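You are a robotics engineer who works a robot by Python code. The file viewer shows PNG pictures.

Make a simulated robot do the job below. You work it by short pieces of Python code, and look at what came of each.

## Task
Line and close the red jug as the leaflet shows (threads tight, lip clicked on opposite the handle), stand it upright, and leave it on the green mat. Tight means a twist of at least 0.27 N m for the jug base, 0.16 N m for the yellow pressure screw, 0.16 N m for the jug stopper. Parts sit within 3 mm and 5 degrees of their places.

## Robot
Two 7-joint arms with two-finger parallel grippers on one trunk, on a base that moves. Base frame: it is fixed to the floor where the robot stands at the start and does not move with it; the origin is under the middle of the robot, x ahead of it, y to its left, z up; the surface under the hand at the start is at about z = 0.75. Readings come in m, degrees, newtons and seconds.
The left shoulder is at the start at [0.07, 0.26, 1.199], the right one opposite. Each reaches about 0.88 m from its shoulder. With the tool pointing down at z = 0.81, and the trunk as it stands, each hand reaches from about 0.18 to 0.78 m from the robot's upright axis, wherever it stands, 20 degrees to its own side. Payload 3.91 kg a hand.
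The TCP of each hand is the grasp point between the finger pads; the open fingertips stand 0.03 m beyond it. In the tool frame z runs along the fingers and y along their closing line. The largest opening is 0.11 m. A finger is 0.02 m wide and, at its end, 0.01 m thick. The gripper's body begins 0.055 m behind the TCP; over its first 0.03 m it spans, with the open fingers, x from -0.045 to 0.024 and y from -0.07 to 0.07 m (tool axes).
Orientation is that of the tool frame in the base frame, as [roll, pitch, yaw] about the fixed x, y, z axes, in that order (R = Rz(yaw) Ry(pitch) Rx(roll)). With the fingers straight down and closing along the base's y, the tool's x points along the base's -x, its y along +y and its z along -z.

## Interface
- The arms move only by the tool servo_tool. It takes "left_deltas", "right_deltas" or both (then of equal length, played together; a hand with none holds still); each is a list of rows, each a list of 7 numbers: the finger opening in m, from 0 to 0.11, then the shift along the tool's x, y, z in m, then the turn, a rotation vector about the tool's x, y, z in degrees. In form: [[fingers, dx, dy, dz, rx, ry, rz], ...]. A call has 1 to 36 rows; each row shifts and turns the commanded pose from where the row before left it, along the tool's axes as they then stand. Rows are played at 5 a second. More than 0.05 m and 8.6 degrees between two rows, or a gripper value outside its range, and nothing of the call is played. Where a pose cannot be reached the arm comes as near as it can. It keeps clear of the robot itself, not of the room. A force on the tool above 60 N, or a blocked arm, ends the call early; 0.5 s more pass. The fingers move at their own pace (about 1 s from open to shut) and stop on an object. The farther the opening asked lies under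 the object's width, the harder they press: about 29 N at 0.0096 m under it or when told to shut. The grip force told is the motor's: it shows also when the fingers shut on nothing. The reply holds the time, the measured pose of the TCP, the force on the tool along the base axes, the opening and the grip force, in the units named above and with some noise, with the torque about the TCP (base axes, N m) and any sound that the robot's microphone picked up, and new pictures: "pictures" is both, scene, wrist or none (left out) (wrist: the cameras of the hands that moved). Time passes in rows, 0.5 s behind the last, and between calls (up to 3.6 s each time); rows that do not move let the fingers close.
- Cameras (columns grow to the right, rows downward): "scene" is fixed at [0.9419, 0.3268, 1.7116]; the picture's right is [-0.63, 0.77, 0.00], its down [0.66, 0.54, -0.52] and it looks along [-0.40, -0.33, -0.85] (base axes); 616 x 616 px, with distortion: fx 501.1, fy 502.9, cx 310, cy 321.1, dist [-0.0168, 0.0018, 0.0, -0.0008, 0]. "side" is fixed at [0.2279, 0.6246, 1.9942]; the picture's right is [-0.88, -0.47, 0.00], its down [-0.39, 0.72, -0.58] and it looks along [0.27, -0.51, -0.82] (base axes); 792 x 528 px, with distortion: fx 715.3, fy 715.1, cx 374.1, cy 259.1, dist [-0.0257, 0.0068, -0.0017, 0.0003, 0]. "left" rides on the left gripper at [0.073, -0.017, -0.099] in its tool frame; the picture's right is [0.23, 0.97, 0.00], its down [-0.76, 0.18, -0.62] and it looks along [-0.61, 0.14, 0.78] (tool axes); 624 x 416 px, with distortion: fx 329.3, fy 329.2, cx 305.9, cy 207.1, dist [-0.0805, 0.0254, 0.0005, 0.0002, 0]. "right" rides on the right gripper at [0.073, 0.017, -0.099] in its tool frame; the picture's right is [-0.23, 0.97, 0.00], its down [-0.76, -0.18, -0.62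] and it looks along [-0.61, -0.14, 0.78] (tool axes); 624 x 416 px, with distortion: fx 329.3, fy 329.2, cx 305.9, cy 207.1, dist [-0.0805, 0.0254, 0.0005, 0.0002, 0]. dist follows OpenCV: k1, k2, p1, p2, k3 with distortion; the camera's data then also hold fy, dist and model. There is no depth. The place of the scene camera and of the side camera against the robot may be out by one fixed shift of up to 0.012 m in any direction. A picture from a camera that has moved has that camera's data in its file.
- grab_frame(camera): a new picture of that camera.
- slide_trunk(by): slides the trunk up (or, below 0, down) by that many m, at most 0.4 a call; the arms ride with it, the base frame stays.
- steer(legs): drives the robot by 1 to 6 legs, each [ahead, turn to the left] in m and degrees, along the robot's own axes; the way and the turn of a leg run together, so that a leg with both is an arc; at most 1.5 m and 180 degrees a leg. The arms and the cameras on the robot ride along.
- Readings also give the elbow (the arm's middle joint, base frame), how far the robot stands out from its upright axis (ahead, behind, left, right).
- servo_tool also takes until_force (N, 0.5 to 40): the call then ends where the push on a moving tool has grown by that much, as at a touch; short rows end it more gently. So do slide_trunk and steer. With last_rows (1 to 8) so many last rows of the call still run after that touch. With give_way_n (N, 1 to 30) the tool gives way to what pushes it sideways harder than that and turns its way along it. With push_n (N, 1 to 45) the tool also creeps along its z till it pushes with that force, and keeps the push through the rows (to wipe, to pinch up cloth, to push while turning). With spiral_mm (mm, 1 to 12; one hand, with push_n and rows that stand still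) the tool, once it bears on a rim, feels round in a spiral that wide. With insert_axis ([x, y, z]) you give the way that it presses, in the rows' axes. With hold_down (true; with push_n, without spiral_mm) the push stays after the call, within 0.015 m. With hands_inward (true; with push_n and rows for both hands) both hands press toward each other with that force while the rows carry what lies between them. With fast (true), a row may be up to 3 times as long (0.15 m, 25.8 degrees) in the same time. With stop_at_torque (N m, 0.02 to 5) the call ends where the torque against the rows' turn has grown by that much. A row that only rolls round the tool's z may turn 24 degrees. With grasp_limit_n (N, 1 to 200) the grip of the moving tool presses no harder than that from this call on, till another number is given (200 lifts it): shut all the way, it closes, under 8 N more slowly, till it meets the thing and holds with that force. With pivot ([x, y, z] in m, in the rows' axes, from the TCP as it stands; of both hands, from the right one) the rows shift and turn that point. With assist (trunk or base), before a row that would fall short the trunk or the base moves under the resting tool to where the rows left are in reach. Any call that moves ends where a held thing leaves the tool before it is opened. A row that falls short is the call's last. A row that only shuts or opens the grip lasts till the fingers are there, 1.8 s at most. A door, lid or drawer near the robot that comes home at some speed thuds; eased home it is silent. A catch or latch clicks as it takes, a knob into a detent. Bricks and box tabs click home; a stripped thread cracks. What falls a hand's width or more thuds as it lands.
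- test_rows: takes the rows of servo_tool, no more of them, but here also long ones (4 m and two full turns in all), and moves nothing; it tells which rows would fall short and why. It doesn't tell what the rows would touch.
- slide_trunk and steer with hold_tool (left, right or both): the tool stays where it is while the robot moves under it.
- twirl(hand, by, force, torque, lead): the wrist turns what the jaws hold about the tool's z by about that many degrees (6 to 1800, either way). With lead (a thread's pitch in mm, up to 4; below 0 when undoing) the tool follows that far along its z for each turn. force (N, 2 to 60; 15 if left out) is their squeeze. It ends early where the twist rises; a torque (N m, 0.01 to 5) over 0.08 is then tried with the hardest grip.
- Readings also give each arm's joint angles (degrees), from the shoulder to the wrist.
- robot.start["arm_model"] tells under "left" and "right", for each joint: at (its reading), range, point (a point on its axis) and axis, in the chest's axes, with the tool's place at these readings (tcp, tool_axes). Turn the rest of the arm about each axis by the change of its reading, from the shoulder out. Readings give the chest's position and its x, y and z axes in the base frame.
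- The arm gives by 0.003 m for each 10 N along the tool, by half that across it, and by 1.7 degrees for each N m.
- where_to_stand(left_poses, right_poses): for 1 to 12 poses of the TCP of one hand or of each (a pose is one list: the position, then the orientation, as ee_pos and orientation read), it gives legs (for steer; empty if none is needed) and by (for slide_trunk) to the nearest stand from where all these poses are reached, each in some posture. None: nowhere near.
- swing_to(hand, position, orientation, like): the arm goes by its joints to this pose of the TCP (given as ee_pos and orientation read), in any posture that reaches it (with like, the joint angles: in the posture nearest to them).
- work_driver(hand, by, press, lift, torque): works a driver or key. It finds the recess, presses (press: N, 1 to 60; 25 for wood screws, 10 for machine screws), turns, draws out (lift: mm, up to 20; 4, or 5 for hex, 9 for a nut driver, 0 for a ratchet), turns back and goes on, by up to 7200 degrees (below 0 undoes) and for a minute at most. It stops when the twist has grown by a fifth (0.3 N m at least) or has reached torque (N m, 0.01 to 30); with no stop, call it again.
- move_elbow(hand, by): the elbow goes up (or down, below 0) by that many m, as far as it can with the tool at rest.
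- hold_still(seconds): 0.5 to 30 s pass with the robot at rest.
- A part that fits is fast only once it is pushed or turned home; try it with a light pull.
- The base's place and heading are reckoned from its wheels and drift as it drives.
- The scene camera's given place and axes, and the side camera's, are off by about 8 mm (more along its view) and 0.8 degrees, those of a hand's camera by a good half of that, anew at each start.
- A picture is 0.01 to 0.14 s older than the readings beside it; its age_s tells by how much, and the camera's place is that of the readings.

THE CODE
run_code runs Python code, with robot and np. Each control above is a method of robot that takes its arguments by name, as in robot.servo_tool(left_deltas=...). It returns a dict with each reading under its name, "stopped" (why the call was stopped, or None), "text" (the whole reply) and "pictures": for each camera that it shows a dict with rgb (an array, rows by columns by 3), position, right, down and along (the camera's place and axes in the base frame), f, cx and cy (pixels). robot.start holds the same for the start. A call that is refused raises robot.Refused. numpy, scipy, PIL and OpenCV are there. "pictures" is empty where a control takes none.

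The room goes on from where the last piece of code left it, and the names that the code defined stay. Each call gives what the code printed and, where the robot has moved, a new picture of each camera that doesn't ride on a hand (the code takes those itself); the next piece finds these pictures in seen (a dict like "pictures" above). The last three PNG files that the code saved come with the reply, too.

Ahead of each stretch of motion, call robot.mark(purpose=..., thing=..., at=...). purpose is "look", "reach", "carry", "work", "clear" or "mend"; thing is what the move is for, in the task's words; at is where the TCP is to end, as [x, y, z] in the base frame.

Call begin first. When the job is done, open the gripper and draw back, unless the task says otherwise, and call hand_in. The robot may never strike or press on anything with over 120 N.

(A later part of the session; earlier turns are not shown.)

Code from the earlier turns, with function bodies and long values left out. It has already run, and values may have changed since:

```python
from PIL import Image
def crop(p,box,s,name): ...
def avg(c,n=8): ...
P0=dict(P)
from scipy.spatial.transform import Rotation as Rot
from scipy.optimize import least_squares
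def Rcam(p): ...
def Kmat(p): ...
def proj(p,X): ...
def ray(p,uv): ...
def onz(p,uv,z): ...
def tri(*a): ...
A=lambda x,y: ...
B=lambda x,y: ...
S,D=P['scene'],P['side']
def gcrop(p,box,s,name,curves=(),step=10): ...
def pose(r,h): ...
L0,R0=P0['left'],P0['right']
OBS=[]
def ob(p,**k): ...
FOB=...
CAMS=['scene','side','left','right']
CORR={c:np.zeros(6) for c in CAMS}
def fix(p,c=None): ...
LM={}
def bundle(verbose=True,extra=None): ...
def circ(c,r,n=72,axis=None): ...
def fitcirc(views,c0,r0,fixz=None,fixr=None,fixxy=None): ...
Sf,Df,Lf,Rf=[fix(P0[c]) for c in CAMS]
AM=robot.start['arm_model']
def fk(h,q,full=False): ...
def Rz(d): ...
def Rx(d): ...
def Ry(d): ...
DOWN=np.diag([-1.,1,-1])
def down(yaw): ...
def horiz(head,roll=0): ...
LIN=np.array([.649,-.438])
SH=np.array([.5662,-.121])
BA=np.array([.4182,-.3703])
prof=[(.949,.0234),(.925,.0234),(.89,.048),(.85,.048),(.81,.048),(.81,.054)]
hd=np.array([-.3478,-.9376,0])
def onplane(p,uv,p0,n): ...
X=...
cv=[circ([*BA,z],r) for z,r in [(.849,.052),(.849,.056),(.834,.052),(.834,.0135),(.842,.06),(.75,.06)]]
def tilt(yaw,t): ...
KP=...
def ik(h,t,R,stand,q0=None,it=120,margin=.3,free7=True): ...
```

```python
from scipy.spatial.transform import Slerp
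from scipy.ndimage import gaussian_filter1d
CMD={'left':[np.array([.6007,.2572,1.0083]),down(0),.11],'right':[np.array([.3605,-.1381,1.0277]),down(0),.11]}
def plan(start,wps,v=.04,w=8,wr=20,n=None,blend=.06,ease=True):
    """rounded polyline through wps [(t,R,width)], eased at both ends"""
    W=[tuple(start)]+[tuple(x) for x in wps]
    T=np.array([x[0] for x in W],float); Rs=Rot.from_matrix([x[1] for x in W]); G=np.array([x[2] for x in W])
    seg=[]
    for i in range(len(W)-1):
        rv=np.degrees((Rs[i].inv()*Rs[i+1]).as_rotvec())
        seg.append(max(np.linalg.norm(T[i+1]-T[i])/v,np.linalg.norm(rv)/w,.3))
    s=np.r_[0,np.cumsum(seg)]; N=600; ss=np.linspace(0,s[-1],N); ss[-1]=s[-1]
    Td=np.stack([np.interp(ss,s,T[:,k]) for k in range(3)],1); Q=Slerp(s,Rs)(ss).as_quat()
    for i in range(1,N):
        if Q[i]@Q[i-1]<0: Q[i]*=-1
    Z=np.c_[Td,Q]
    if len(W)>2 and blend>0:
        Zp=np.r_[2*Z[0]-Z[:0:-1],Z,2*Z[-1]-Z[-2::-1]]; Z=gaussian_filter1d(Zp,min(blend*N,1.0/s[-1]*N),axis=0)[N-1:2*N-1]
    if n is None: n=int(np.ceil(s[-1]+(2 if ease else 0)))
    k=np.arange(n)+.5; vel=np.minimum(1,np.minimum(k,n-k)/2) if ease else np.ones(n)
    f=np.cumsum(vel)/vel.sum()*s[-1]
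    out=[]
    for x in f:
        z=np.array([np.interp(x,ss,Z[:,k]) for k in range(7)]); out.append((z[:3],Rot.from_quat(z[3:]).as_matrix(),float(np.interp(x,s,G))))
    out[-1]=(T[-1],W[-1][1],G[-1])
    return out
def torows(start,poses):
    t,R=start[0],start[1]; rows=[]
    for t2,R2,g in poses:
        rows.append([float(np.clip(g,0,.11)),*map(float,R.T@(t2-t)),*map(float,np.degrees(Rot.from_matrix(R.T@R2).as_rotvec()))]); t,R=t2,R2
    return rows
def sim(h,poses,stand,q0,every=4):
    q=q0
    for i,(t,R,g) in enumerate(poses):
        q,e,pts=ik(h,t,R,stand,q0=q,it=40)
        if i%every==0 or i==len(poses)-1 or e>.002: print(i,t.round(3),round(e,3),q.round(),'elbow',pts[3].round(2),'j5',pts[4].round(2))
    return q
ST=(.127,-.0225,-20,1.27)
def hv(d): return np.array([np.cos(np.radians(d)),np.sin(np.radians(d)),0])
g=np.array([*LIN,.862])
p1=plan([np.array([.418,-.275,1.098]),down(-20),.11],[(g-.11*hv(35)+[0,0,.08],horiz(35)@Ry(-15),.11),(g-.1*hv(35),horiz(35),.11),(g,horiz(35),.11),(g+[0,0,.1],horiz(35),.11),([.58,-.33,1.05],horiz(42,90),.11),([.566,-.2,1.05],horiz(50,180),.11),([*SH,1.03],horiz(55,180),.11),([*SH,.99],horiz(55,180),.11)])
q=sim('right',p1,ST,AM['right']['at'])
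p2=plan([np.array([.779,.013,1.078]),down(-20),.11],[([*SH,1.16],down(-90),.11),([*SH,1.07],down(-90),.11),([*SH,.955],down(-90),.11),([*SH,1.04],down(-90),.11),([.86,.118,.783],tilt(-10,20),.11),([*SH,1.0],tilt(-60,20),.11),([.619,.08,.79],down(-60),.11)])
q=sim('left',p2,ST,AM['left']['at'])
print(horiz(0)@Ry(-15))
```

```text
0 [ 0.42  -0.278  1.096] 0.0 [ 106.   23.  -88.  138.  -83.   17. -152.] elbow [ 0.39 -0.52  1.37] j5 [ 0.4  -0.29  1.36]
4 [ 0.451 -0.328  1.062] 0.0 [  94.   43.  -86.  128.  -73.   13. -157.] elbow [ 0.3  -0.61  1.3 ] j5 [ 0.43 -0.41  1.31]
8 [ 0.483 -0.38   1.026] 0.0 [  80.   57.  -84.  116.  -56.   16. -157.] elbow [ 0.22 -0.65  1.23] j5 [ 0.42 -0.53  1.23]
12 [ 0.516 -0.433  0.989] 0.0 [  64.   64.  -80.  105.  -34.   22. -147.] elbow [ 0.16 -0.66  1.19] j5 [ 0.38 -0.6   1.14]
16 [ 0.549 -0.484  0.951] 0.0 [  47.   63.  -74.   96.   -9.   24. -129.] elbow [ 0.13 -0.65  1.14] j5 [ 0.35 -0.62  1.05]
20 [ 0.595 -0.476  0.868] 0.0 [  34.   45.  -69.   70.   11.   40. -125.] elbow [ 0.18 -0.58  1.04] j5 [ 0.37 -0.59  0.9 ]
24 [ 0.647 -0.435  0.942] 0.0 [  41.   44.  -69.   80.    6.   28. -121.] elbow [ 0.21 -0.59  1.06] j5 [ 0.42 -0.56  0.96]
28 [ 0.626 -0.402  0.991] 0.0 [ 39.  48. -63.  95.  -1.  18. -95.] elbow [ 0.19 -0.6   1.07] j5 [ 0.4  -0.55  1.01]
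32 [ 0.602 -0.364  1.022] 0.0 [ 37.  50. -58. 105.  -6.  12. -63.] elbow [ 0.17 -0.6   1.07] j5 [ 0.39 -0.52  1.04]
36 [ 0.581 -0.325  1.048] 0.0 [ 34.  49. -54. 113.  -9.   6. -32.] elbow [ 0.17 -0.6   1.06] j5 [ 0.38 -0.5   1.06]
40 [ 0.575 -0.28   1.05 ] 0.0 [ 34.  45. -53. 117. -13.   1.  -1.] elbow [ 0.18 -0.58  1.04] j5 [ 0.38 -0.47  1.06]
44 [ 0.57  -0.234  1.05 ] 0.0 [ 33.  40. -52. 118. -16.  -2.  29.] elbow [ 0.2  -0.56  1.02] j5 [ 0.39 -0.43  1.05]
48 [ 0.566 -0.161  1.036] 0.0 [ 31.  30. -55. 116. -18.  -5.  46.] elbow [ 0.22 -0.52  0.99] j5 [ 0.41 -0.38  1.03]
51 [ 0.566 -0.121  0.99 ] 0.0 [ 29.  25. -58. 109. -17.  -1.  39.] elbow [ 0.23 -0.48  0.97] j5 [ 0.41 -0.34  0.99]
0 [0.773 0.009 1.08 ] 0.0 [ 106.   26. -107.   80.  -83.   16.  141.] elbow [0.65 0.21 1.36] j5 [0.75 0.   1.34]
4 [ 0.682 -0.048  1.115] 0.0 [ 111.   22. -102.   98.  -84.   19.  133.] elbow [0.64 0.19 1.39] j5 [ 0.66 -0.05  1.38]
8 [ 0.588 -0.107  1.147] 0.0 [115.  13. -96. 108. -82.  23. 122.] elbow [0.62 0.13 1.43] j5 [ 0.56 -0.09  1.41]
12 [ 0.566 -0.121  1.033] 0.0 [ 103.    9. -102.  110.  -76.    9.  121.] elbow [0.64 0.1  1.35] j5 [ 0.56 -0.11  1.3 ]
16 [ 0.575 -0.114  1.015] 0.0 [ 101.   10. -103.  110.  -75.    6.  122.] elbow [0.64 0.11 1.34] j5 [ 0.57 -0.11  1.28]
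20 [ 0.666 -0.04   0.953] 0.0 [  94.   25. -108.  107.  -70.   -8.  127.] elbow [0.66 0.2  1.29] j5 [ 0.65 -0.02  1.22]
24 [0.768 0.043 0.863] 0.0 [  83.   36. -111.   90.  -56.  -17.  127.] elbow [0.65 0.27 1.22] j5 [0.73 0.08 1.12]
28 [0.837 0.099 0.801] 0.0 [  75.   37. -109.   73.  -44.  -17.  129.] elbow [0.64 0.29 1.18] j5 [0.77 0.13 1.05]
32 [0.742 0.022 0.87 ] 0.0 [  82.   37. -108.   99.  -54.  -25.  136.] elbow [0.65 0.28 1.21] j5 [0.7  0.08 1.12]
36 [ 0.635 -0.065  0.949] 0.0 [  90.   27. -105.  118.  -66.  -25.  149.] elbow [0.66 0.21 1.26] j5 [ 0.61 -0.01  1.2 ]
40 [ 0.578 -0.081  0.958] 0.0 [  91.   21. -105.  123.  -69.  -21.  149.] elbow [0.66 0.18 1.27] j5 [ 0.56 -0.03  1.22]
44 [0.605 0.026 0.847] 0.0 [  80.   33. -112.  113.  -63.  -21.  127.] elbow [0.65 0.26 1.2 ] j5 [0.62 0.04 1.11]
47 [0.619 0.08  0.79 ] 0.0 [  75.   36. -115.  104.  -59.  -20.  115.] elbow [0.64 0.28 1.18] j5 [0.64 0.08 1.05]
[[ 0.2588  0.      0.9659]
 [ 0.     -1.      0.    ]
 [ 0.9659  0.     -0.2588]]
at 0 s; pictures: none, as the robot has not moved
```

```python
robot.mark(purpose='reach',thing='liner',at=[.649,-.438,.862])
r=robot.slide_trunk(by=.07); print(r['text'])
r=robot.steer(legs=[[.13,-20]]); print(r['text'])
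def snap(c,n=4):
    p=avg(c,n); p['cam']=c; return p
L1,R1=snap('left'),snap('right'); S1,D1=snap('scene'),snap('side'); r1=r
Image.fromarray(np.vstack([L1['rgb'],R1['rgb']])).resize((936,1248)).save('a.png')
```

```text
time: 1.5
left_ee_pos: [0.6008, 0.257, 1.0782]
left_orientation: [180.0, -0.1, 180.0]
left_force: [-0.4, -0.1, 0.5]
left_moment: [-0.01, -0.03, -0.01]
left_width: 0.11
left_finger_force: 0.1
left_joint angles: [106.6, 26.1, -107.2, 79.0, -83.4, 16.4, 141.5]
left_elbow: [0.4133, 0.4001, 1.3578]
right_ee_pos: [0.3628, -0.1376, 1.096]
right_orientation: [180.0, 0.0, -180.0]
right_force: [0.1, 0.4, 0.0]
right_moment: [-0.01, 0.0, -0.01]
right_width: 0.1101
right_finger_force: 0.0
right_joint angles: [107.2, 21.5, -87.7, 138.3, -83.5, 16.9, -151.9]
right_elbow: [0.4179, -0.3707, 1.3764]
trunk travel left (down, up): [-0.779, 0.161]
robot x, y, heading: [-0.0019, 0.0011, -0.1]
stands out: [0.655, 0.284, 0.48, 0.438]
chest position: [0.0012, -0.0006, 1.2683]
chest axes: [[1.0, 0.0, -0.0005], [0.0, 1.0, 0.0], [0.0005, 0.0, 1.0]]
time: 3.6
left_ee_pos: [0.7769, 0.0199, 1.0807]
left_orientation: [180.0, 0.0, 160.3]
left_force: [0.0, 0.2, -0.9]
left_moment: [-0.04, -0.02, 0.0]
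left_width: 0.11
left_finger_force: 0.0
left_joint angles: [106.6, 26.2, -107.1, 78.9, -83.5, 16.5, 141.4]
left_elbow: [0.648, 0.2169, 1.3618]
right_ee_pos: [0.4183, -0.2715, 1.0985]
right_orientation: [179.9, 0.1, 160.4]
right_force: [0.2, -0.1, -0.6]
right_moment: [-0.03, -0.02, 0.0]
right_width: 0.1101
right_finger_force: 0.1
right_joint angles: [107.2, 21.4, -87.7, 138.3, -83.5, 17.0, -151.9]
right_elbow: [0.3952, -0.5073, 1.3789]
trunk travel left (down, up): [-0.779, 0.161]
robot x, y, heading: [0.1256, -0.0201, -19.5]
stands out: [0.653, 0.284, 0.481, 0.437]
chest position: [0.1252, -0.0212, 1.2683]
chest axes: [[0.9418, -0.3362, 0.0009], [0.3362, 0.9418, -0.0007], [-0.0006, 0.0009, 1.0]]
at 4 s; pictures: scene, side, a.png
```

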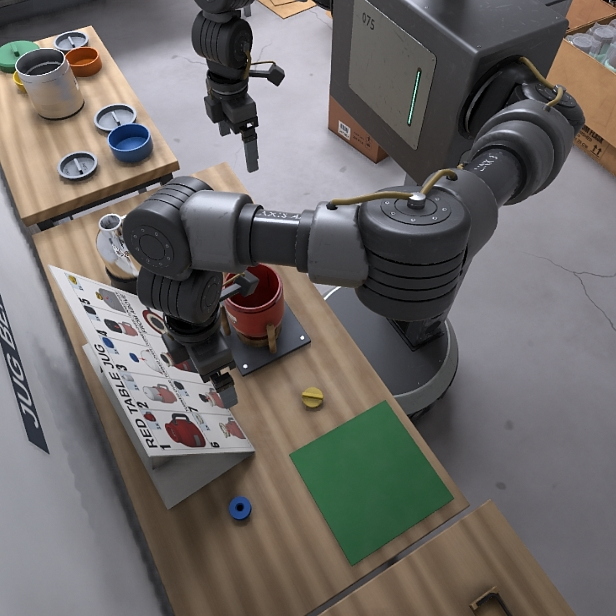

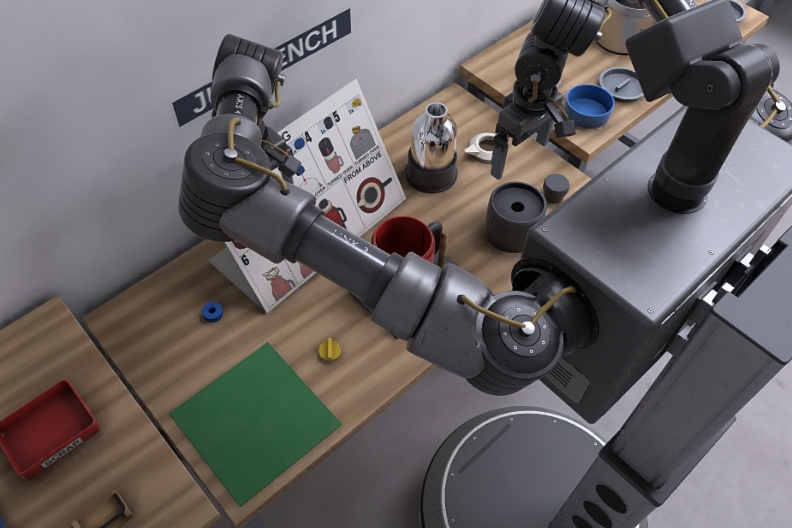

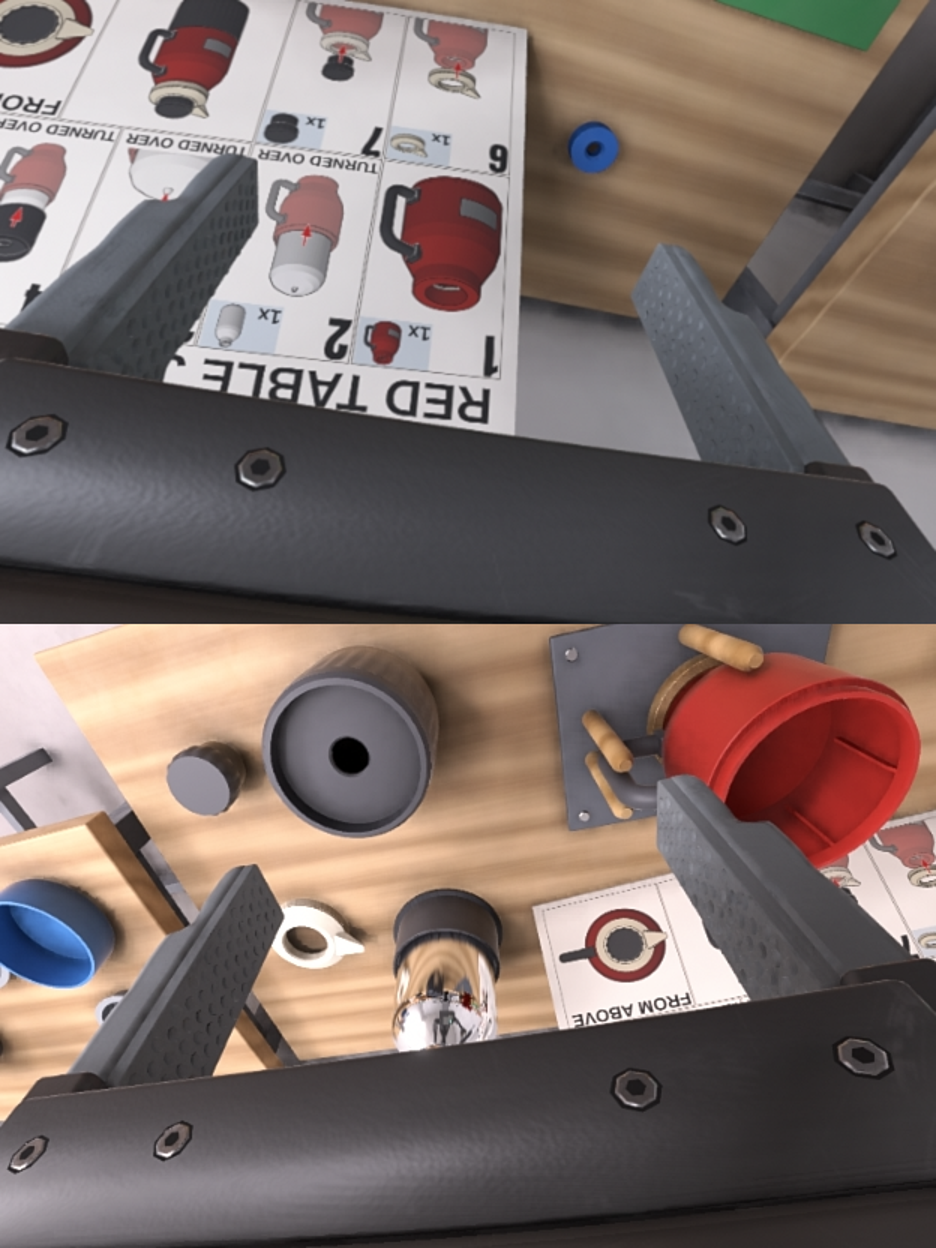

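```python
Image.fromarray(L1['rgb'][0:290,0:360][::-1,::-1]).resize((1260,1015),Image.LANCZOS).save('a.png')
gcrop(R1,(10,0,350,290),3.6,'b.png',step=10); gcrop(R1,(340,0,624,220),4.4,'c.png')
gcrop(D1,(440,90,600,260),6.5,'d.png'); gcrop(D1,(190,280,360,440),6.5,'e.png'); gcrop(L1,(330,0,620,130),4,'f.png'); gcrop(S1,(195,90,295,190),8,'g.png')
```

```text
at 4 s; pictures: e.png, f.png, g.png
```

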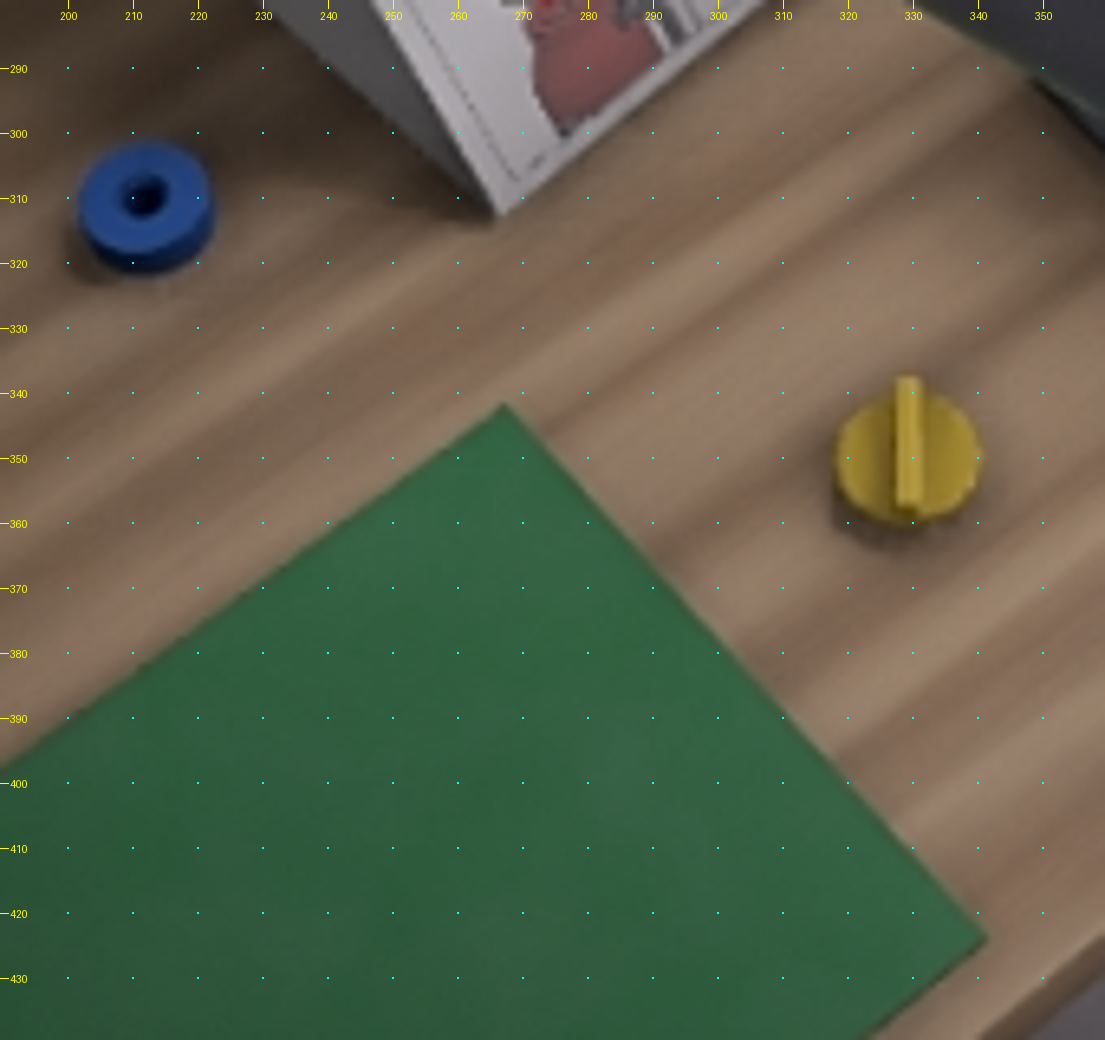

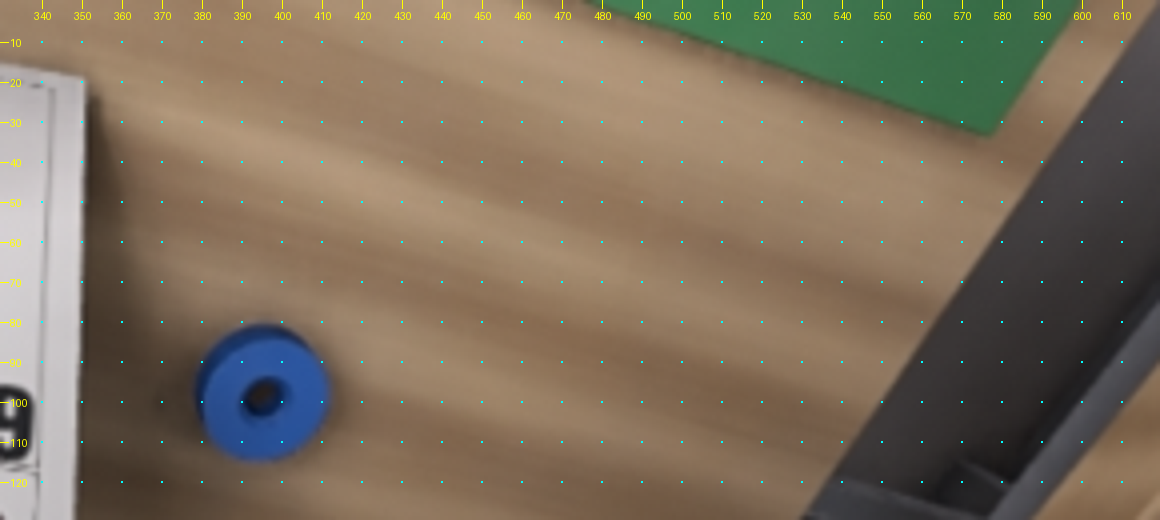

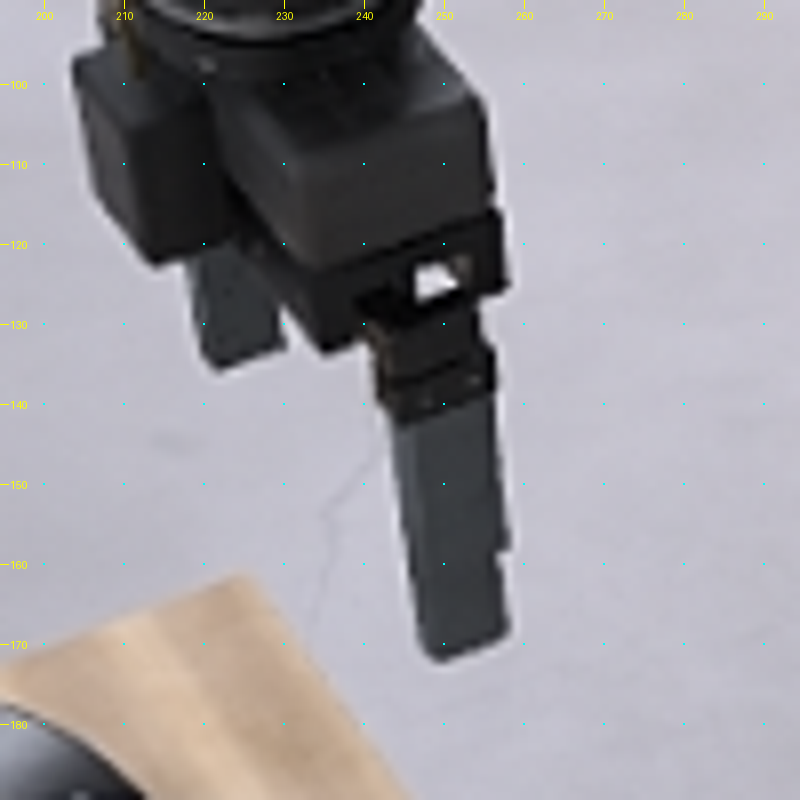

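View /workdir/runs/start0/a.png

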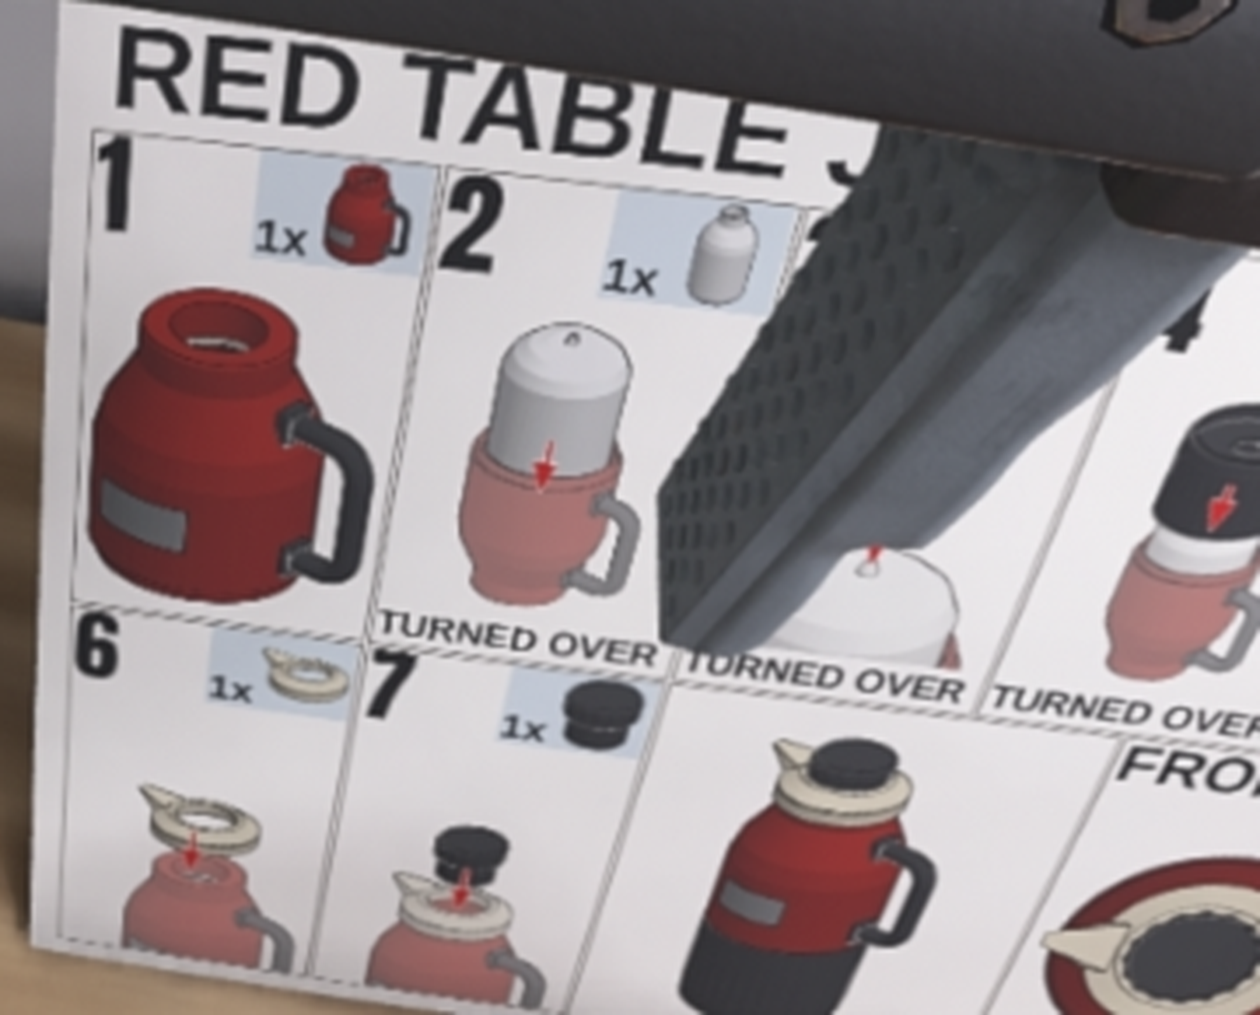

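View /workdir/runs/start0/b.png

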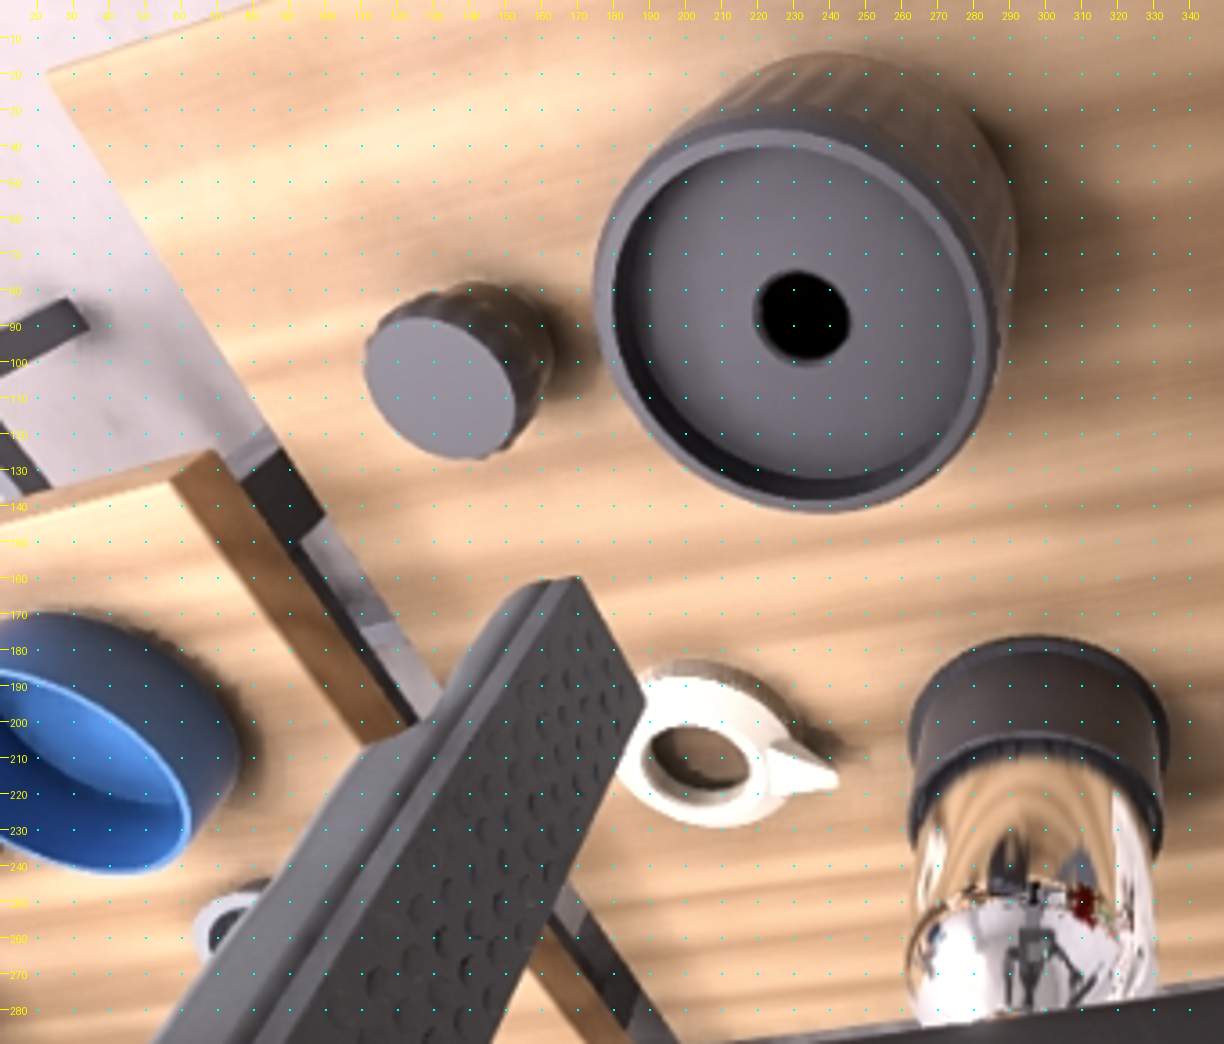

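View /workdir/runs/start0/c.png

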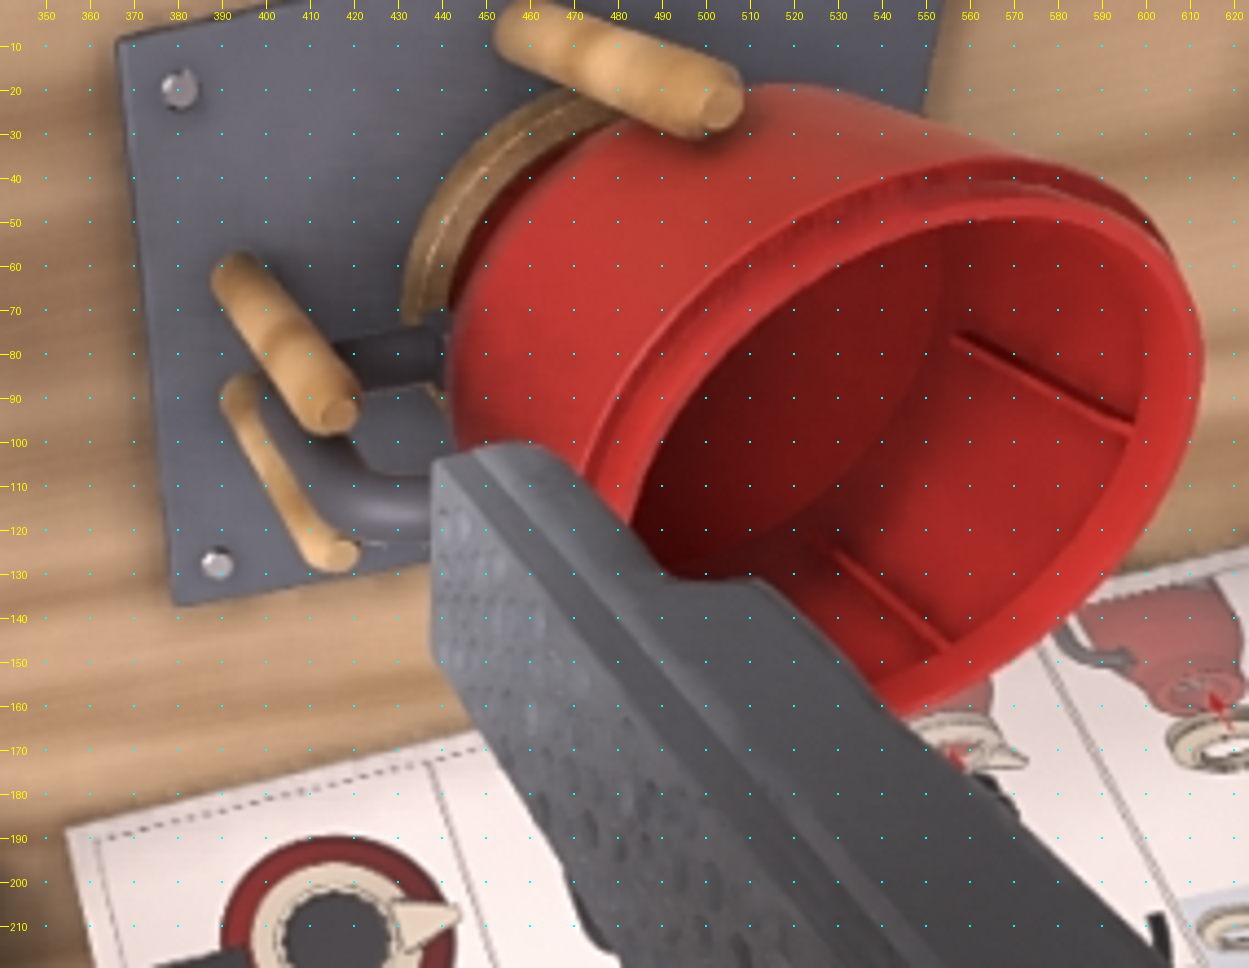

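View /workdir/runs/start0/d.png

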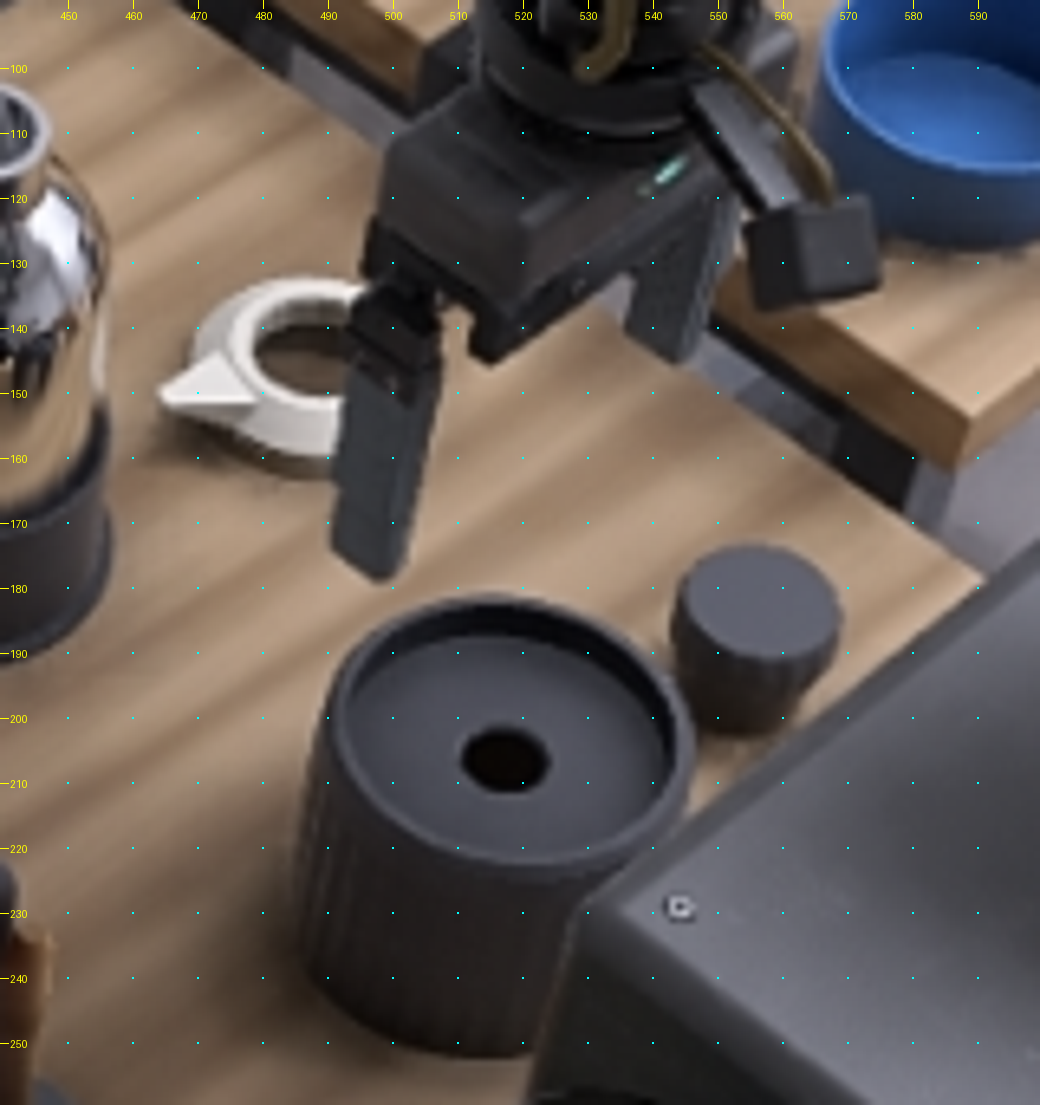

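```python
OBS[:]=[o for o in OBS if not (o[1]=='lip' and o[0] is R0)]
ob(D1,m1=(267,341.3),m2=(341.7,424),wing=(329.4,347.3),bhole=(517.2,206.2),stop=(556.2,182),lf1=(266.5,312.7),lf2=(405.5,198),spout=(464,150.3))
ob(S,stop=(197.8,187.5),lf1=(254.3,451),lf2=(160,303.5),p5=(225.8,268.8),tc2=(225,161))
ob(L1,blue=(396,99),m4=(577.3,33.7),lf1=(351.3,18.3))
ob(R1,bhole=(232.2,88),stop=(132,107.3),lip=(202.8,212),spout=(242.3,215.7),s3=(380.7,19.8),s4=(389,127.8),p2=(503.3,23.8),p4=(416.3,93),p5=(417,125),lf2=(354.2,188),tc2=(22.5,21))
for p in (L0,R0): p['st']=0
FOB[:]=[(*f[:7],0) for f in FOB]
t,R=pose(r1,'right')
FOB+=[(S1,t,R,.11,1,-1,(230.3,133),1),(S1,t,R,.11,-1,-1,(221.7,136),1),(D1,t,R,.11,1,-1,(543.5,145.7),1),(D1,t,R,.11,-1,-1,(535.3,139.7),1)]
PICC={}; ODO={0:np.zeros(3)}; CUR=1
def fix(p,c=None,pc=None,od=None):
    c=CORR[p['cam']] if c is None else c
    pc=PICC.get(id(p)) if pc is None else pc
    if pc is not None: c=c+pc
    R=Rcam(p); q=dict(p); pos=p['position']+R.T@c[:3]
    R2=Rot.from_rotvec(c[3:]).as_matrix()@R
    if 'st' in p:
        o=(ODO if od is None else od)[p['st']]; Z=Rz(np.degrees(o[2])); pos=Z@pos+[o[0],o[1],0]; R2=R2@Z.T
    q['position']=pos; q['right'],q['down'],q['along']=R2; return q
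SAMEZ=[['s1','s2','s3','s4'],['m1','m2','m3','m4'],['p1','p2'],['p4','p5'],['lf1','lf2'],['tc','tc2']]
def bundle(verbose=True,extra=None):
    names=sorted({o[1] for o in OBS}); pics=list({id(o[0]):o[0] for o in OBS if o[0]['cam'] in('left','right')})
    for n in names:
        if n not in LM:
            o=[(fix(p),uv) for p,m,uv in OBS if m==n]
            LM[n]=tri(*o)[0] if len(o)>1 else onz(o[0][0],o[0][1],.75)
    ok=sorted(ODO); nl=30+3*len(names); npc=nl+6*len(pics)
    x0=np.r_[np.concatenate([CORR[c] for c in CAMS]),0,0,0,.01,0,.03,np.concatenate([LM[n] for n in names]),np.concatenate([PICC.get(i,np.zeros(6)) for i in pics]),np.concatenate([ODO[k] for k in ok])]
    def res(x,parts=False):
        C={c:x[6*i:6*i+6] for i,c in enumerate(CAMS)}; sh=x[24:27]; fg=x[27:30]; X=dict(zip(names,x[30:nl].reshape(-1,3)))
        PC=dict(zip(pics,x[nl:npc].reshape(-1,6))); OD=dict(zip(ok,x[npc:].reshape(-1,3))); r=[]; cache={}
        for p,n,uv in OBS:
            if id(p) not in cache: cache[id(p)]=fix(p,C[p['cam']],PC.get(id(p)),OD)
            r.append((proj(cache[id(p)],X[n])[0]-uv)/(0.4 if p['cam'] in('scene','side') else 0.8))
        for p,t,R,w,sx,sy,uv,st in FOB:
            Y=t+R@np.array([sx*fg[0],sy*(w/2+fg[1]),fg[2]])
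            if st in OD: o=OD[st]; Y=Rz(np.degrees(o[2]))@Y+[o[0],o[1],0]
            if id(p) not in cache: cache[id(p)]=fix(p,C[p['cam']],PC.get(id(p)),OD)
            r.append((proj(cache[id(p)],Y)[0]-uv)/(0.7 if p['cam'] in('scene','side') else 2))
        if parts: return r
        for c in CAMS:
            if c in('scene','side'): r.append((C[c][:3]-Rcam(P0[c])@sh)/[.005,.005,.008]); r.append(C[c][3:]/np.radians(.5))
            else: r.append(C[c][:3]/[.003,.003,.005]); r.append(C[c][3:]/np.radians(.3))
        r.append(sh/.006); r.append((fg-[.01,0,.03])/[.001,.002,.003])
        for v in PC.values(): r.append(v/np.r_[[.0008]*3,[np.radians(.08)]*3])
        for v in OD.values(): r.append(v/[.004,.004,np.radians(.6)])
        for g in SAMEZ:
            z=np.array([X[n][2] for n in g if n in X]); r.append((z-z.mean())/.0004)
        if extra: r.append(np.array(extra(X)))
        return np.concatenate(r)
    s=least_squares(res,x0,x_scale=.001,loss='soft_l1',f_scale=2,max_nfev=10)
    x=s.x
    for i,c in enumerate(CAMS): CORR[c]=x[6*i:6*i+6]
    LM.update(dict(zip(names,x[30:nl].reshape(-1,3)))); PICC.update(dict(zip(pics,x[nl:npc].reshape(-1,6)))); ODO.update(dict(zip(ok,x[npc:].reshape(-1,3))))
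    sd=np.sqrt(np.diag(np.linalg.pinv(s.jac.T@s.jac)))
    if verbose:
        print('cost',s.cost,'shift',x[24:27],'finger',x[27:30],'odo',ODO)
        for c in CAMS: print(c,CORR[c][:3],np.degrees(CORR[c][3:]))
        for i,n in enumerate(names): print(n,LM[n],sd[30+3*i:33+3*i])
        for o,r in zip(OBS+FOB,res(x,True)):
            if np.abs(r).max()>1.8: print('  res',o[0]['cam'],o[1] if isinstance(o[1],str) else 'finger',r)
bundle()
```

```text
cost 18.465937153261848 shift [-0.0023  0.0009  0.006 ] finger [0.0098 0.0013 0.0288] odo {0: array([-0.0023,  0.0009,  0.0051])}
scene [ 0.0084 -0.0048 -0.0113] [-0.1716 -0.2044  0.5885]
side [ 0.0023 -0.0064 -0.0027] [0.1568 0.0678 0.1304]
left [-0.0017  0.0002  0.0073] [ 0.1668  0.2066 -0.0514]
right [0.0015 0.0012 0.008 ] [0.1743 0.1523 0.4307]
bhole [ 0.4182 -0.3677  0.8332] [0.001  0.0014 0.0027]
blue [0.8696 0.1197 0.7656] [0.0017 0.0015 0.003 ]
lf1 [0.7736 0.0677 0.7549] [0.0015 0.0014 0.0029]
lf2 [ 0.6627 -0.3356  0.755 ] [0.0013 0.0015 0.0029]
liner [ 0.6492 -0.4355  0.9479] [0.0011 0.002  0.003 ]
lip [ 0.5594 -0.5654  0.7755] [0.0028 0.0066 0.0077]
m1 [0.7363 0.1225 0.7541] [0.0016 0.0015 0.0027]
m2 [0.521  0.2014 0.7541] [0.0015 0.0015 0.0027]
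m3 [0.6006 0.415  0.7541] [0.0019 0.0018 0.0027]
m4 [0.8141 0.3368 0.7541] [0.0019 0.0018 0.0027]
p1 [ 0.5884 -0.051   0.8719] [0.0011 0.0012 0.0025]
p2 [ 0.4938 -0.113   0.8718] [0.001  0.001  0.0025]
p4 [ 0.5139 -0.2032  0.8707] [0.0009 0.001  0.0025]
p5 [ 0.5461 -0.2151  0.8708] [0.0011 0.0011 0.0025]
s1 [ 0.6547 -0.071   0.764 ] [0.0013 0.0013 0.0026]
s2 [ 0.5235 -0.0228  0.764 ] [0.0012 0.0012 0.0026]
s3 [ 0.4597 -0.1961  0.764 ] [0.0011 0.0011 0.0026]
s4 [ 0.5907 -0.2444  0.7639] [0.0012 0.0013 0.0026]
spout [ 0.6003 -0.514   0.7768] [0.0025 0.0045 0.0058]
stop [ 0.3727 -0.5031  0.799 ] [0.0012 0.0022 0.0033]
tc [0.5895 0.4442 0.7495] [0.002  0.0019 0.0029]
tc2 [ 0.2207 -0.565   0.7495] [0.002  0.0026 0.0029]
wing [0.6169 0.0829 0.7704] [0.0014 0.0014 0.003 ]
at 4 s; pictures: none, as the robot has not moved
```

```python
LIN=np.array([.6488,-.4352]); SH=np.array([.5643,-.1175]); BA=np.array([.4182,-.3677])
HD=-19.65
CMD={'left':[np.array([.7772,.0195,1.0797]),down(HD),.11],'right':[np.array([.4186,-.272,1.098]),down(HD),.11]}
LAST={'r':r1}
def show(r,hs=('left','right')):
    print('t',r['time'],'stopped:',r['stopped'])
    for h in hs:
        t,R=pose(r,h)
        print(h,t,'err mm',((t-CMD[h][0])*1000).round(1),'deg',np.degrees(Rot.from_matrix(R@CMD[h][1].T).as_rotvec()).round(1),'F',r[h+'_force'],'M',r[h+'_moment'],'w',r[h+'_width'],'grip',r[h+'_finger_force'],'q',r[h+'_joint angles'])
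    ks=('time','left_','right_','trunk travel','robot x','stands out','chest axes')
    for l in r['text'].split('\n'):
        if not l.startswith(ks) or 'mean' in l: print('  >',l)
def go(left=None,right=None,test=False,quiet=False,pk={},**kw):
    """left/right: list of waypoints (t,R,width)"""
    W={h:[(np.array(t,float),R,g) for t,R,g in w] for h,w in(('left',left),('right',right)) if w}
    pl={h:plan(CMD[h],W[h],**pk) for h in W}; n=max(len(p) for p in pl.values())
    while True:
        pl={h:plan(CMD[h],W[h],**{**pk,'n':n}) for h in W}; rows={h+'_deltas':torows(CMD[h],pl[h]) for h in W}
        a=np.concatenate([np.array(v) for v in rows.values()])
        rot=np.where(np.linalg.norm(a[:,4:6],axis=1)<1e-6,np.abs(a[:,6])/23.5,np.linalg.norm(a[:,4:],axis=1)/8.55)
        if np.linalg.norm(a[:,1:4],axis=1).max()<.0495 and rot.max()<1: break
        n+=1
    if test:
        print(n,'rows',robot.test_rows(**rows)['text']); return pl
    return play(pl,quiet=quiet,**kw)
def play(pl,quiet=False,**kw):
    rows={h+'_deltas':np.round(torows(CMD[h],pl[h]),8).tolist() for h in pl}
    r=robot.servo_tool(**rows,**kw); LAST['r']=r
    for h in pl: CMD[h]=[np.array(pl[h][-1][0],float),pl[h][-1][1],pl[h][-1][2]]
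    if not quiet: show(r,tuple(pl))
    if r['stopped']:
        for h in pl: sync(h,r)
    return r
def sync(h,r=None):
    t,R=pose(r or LAST['r'],h); CMD[h][0]=t; CMD[h][1]=R
def grip(h,g,**kw): return play({h:[(CMD[h][0],CMD[h][1],g)]},**kw)
g=np.array([*LIN,.862])
wp=[(g-.13*hv(35)+[0,0,.06],horiz(30)@Ry(-14),.11),(g-.1*hv(35),horiz(35),.11)]
pl=go(right=wp,test=True)
```

```text
22 rows every row is in reach
at 4 s; pictures: scene, side
```

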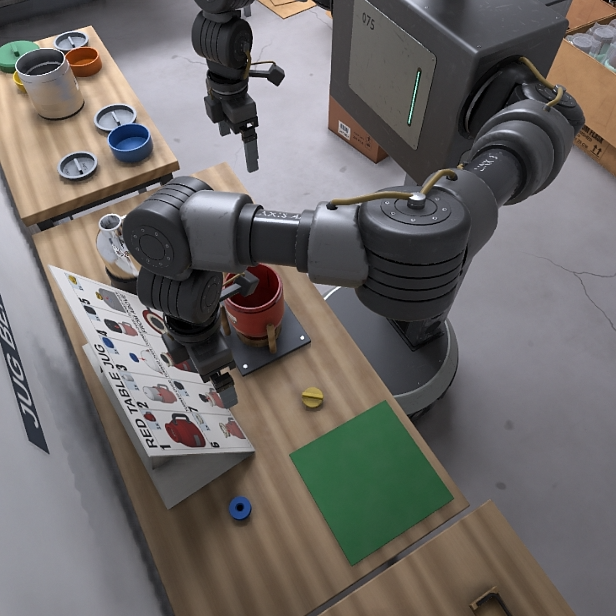

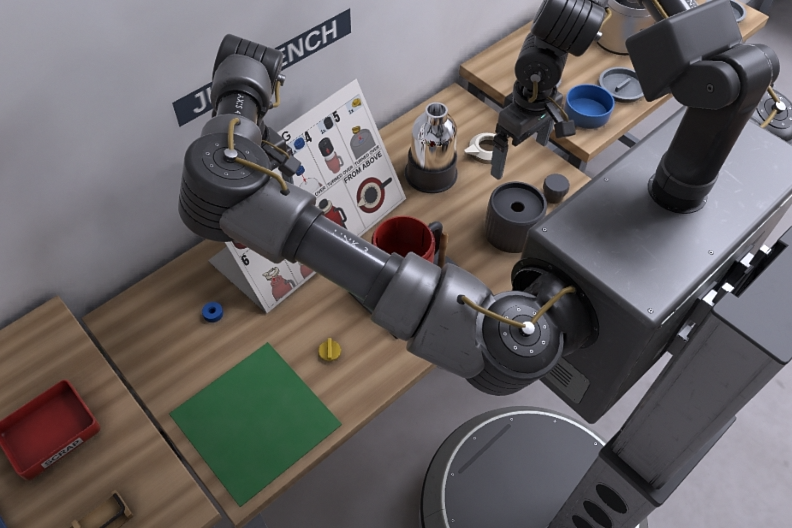

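```python
robot.mark(purpose='reach',thing='liner',at=[*map(float,g)])
r=go(right=wp); r2=r
R2=snap('right')
prof=[(.948,.0234),(.889,.048),(.862,.048),(.813,.054),(.752,.0607)]
gcrop(fix(R2),(0,0,624,416),2,'a.png',[circ([*LIN,z],rr) for z,rr in prof],step=20)
```

```text
t 8.5 stopped: None
right [ 0.5689 -0.492   0.8622] err mm [2.  0.6 0.2] deg [ 0.  -0.  -0.1] F [0.1, 0.5, 0.3] M [-0.02, -0.01, 0.05] w 0.1101 grip 0.0 q [33.9, 47.9, -76.2, 69.1, 22.3, 42.5, -118.5]
  > right joints allow a turn about the tool's z of: [360.0, -90.0]
  > chest position: [0.1256, -0.0217, 1.269]
at 8 s; pictures: scene, side, a.png
```

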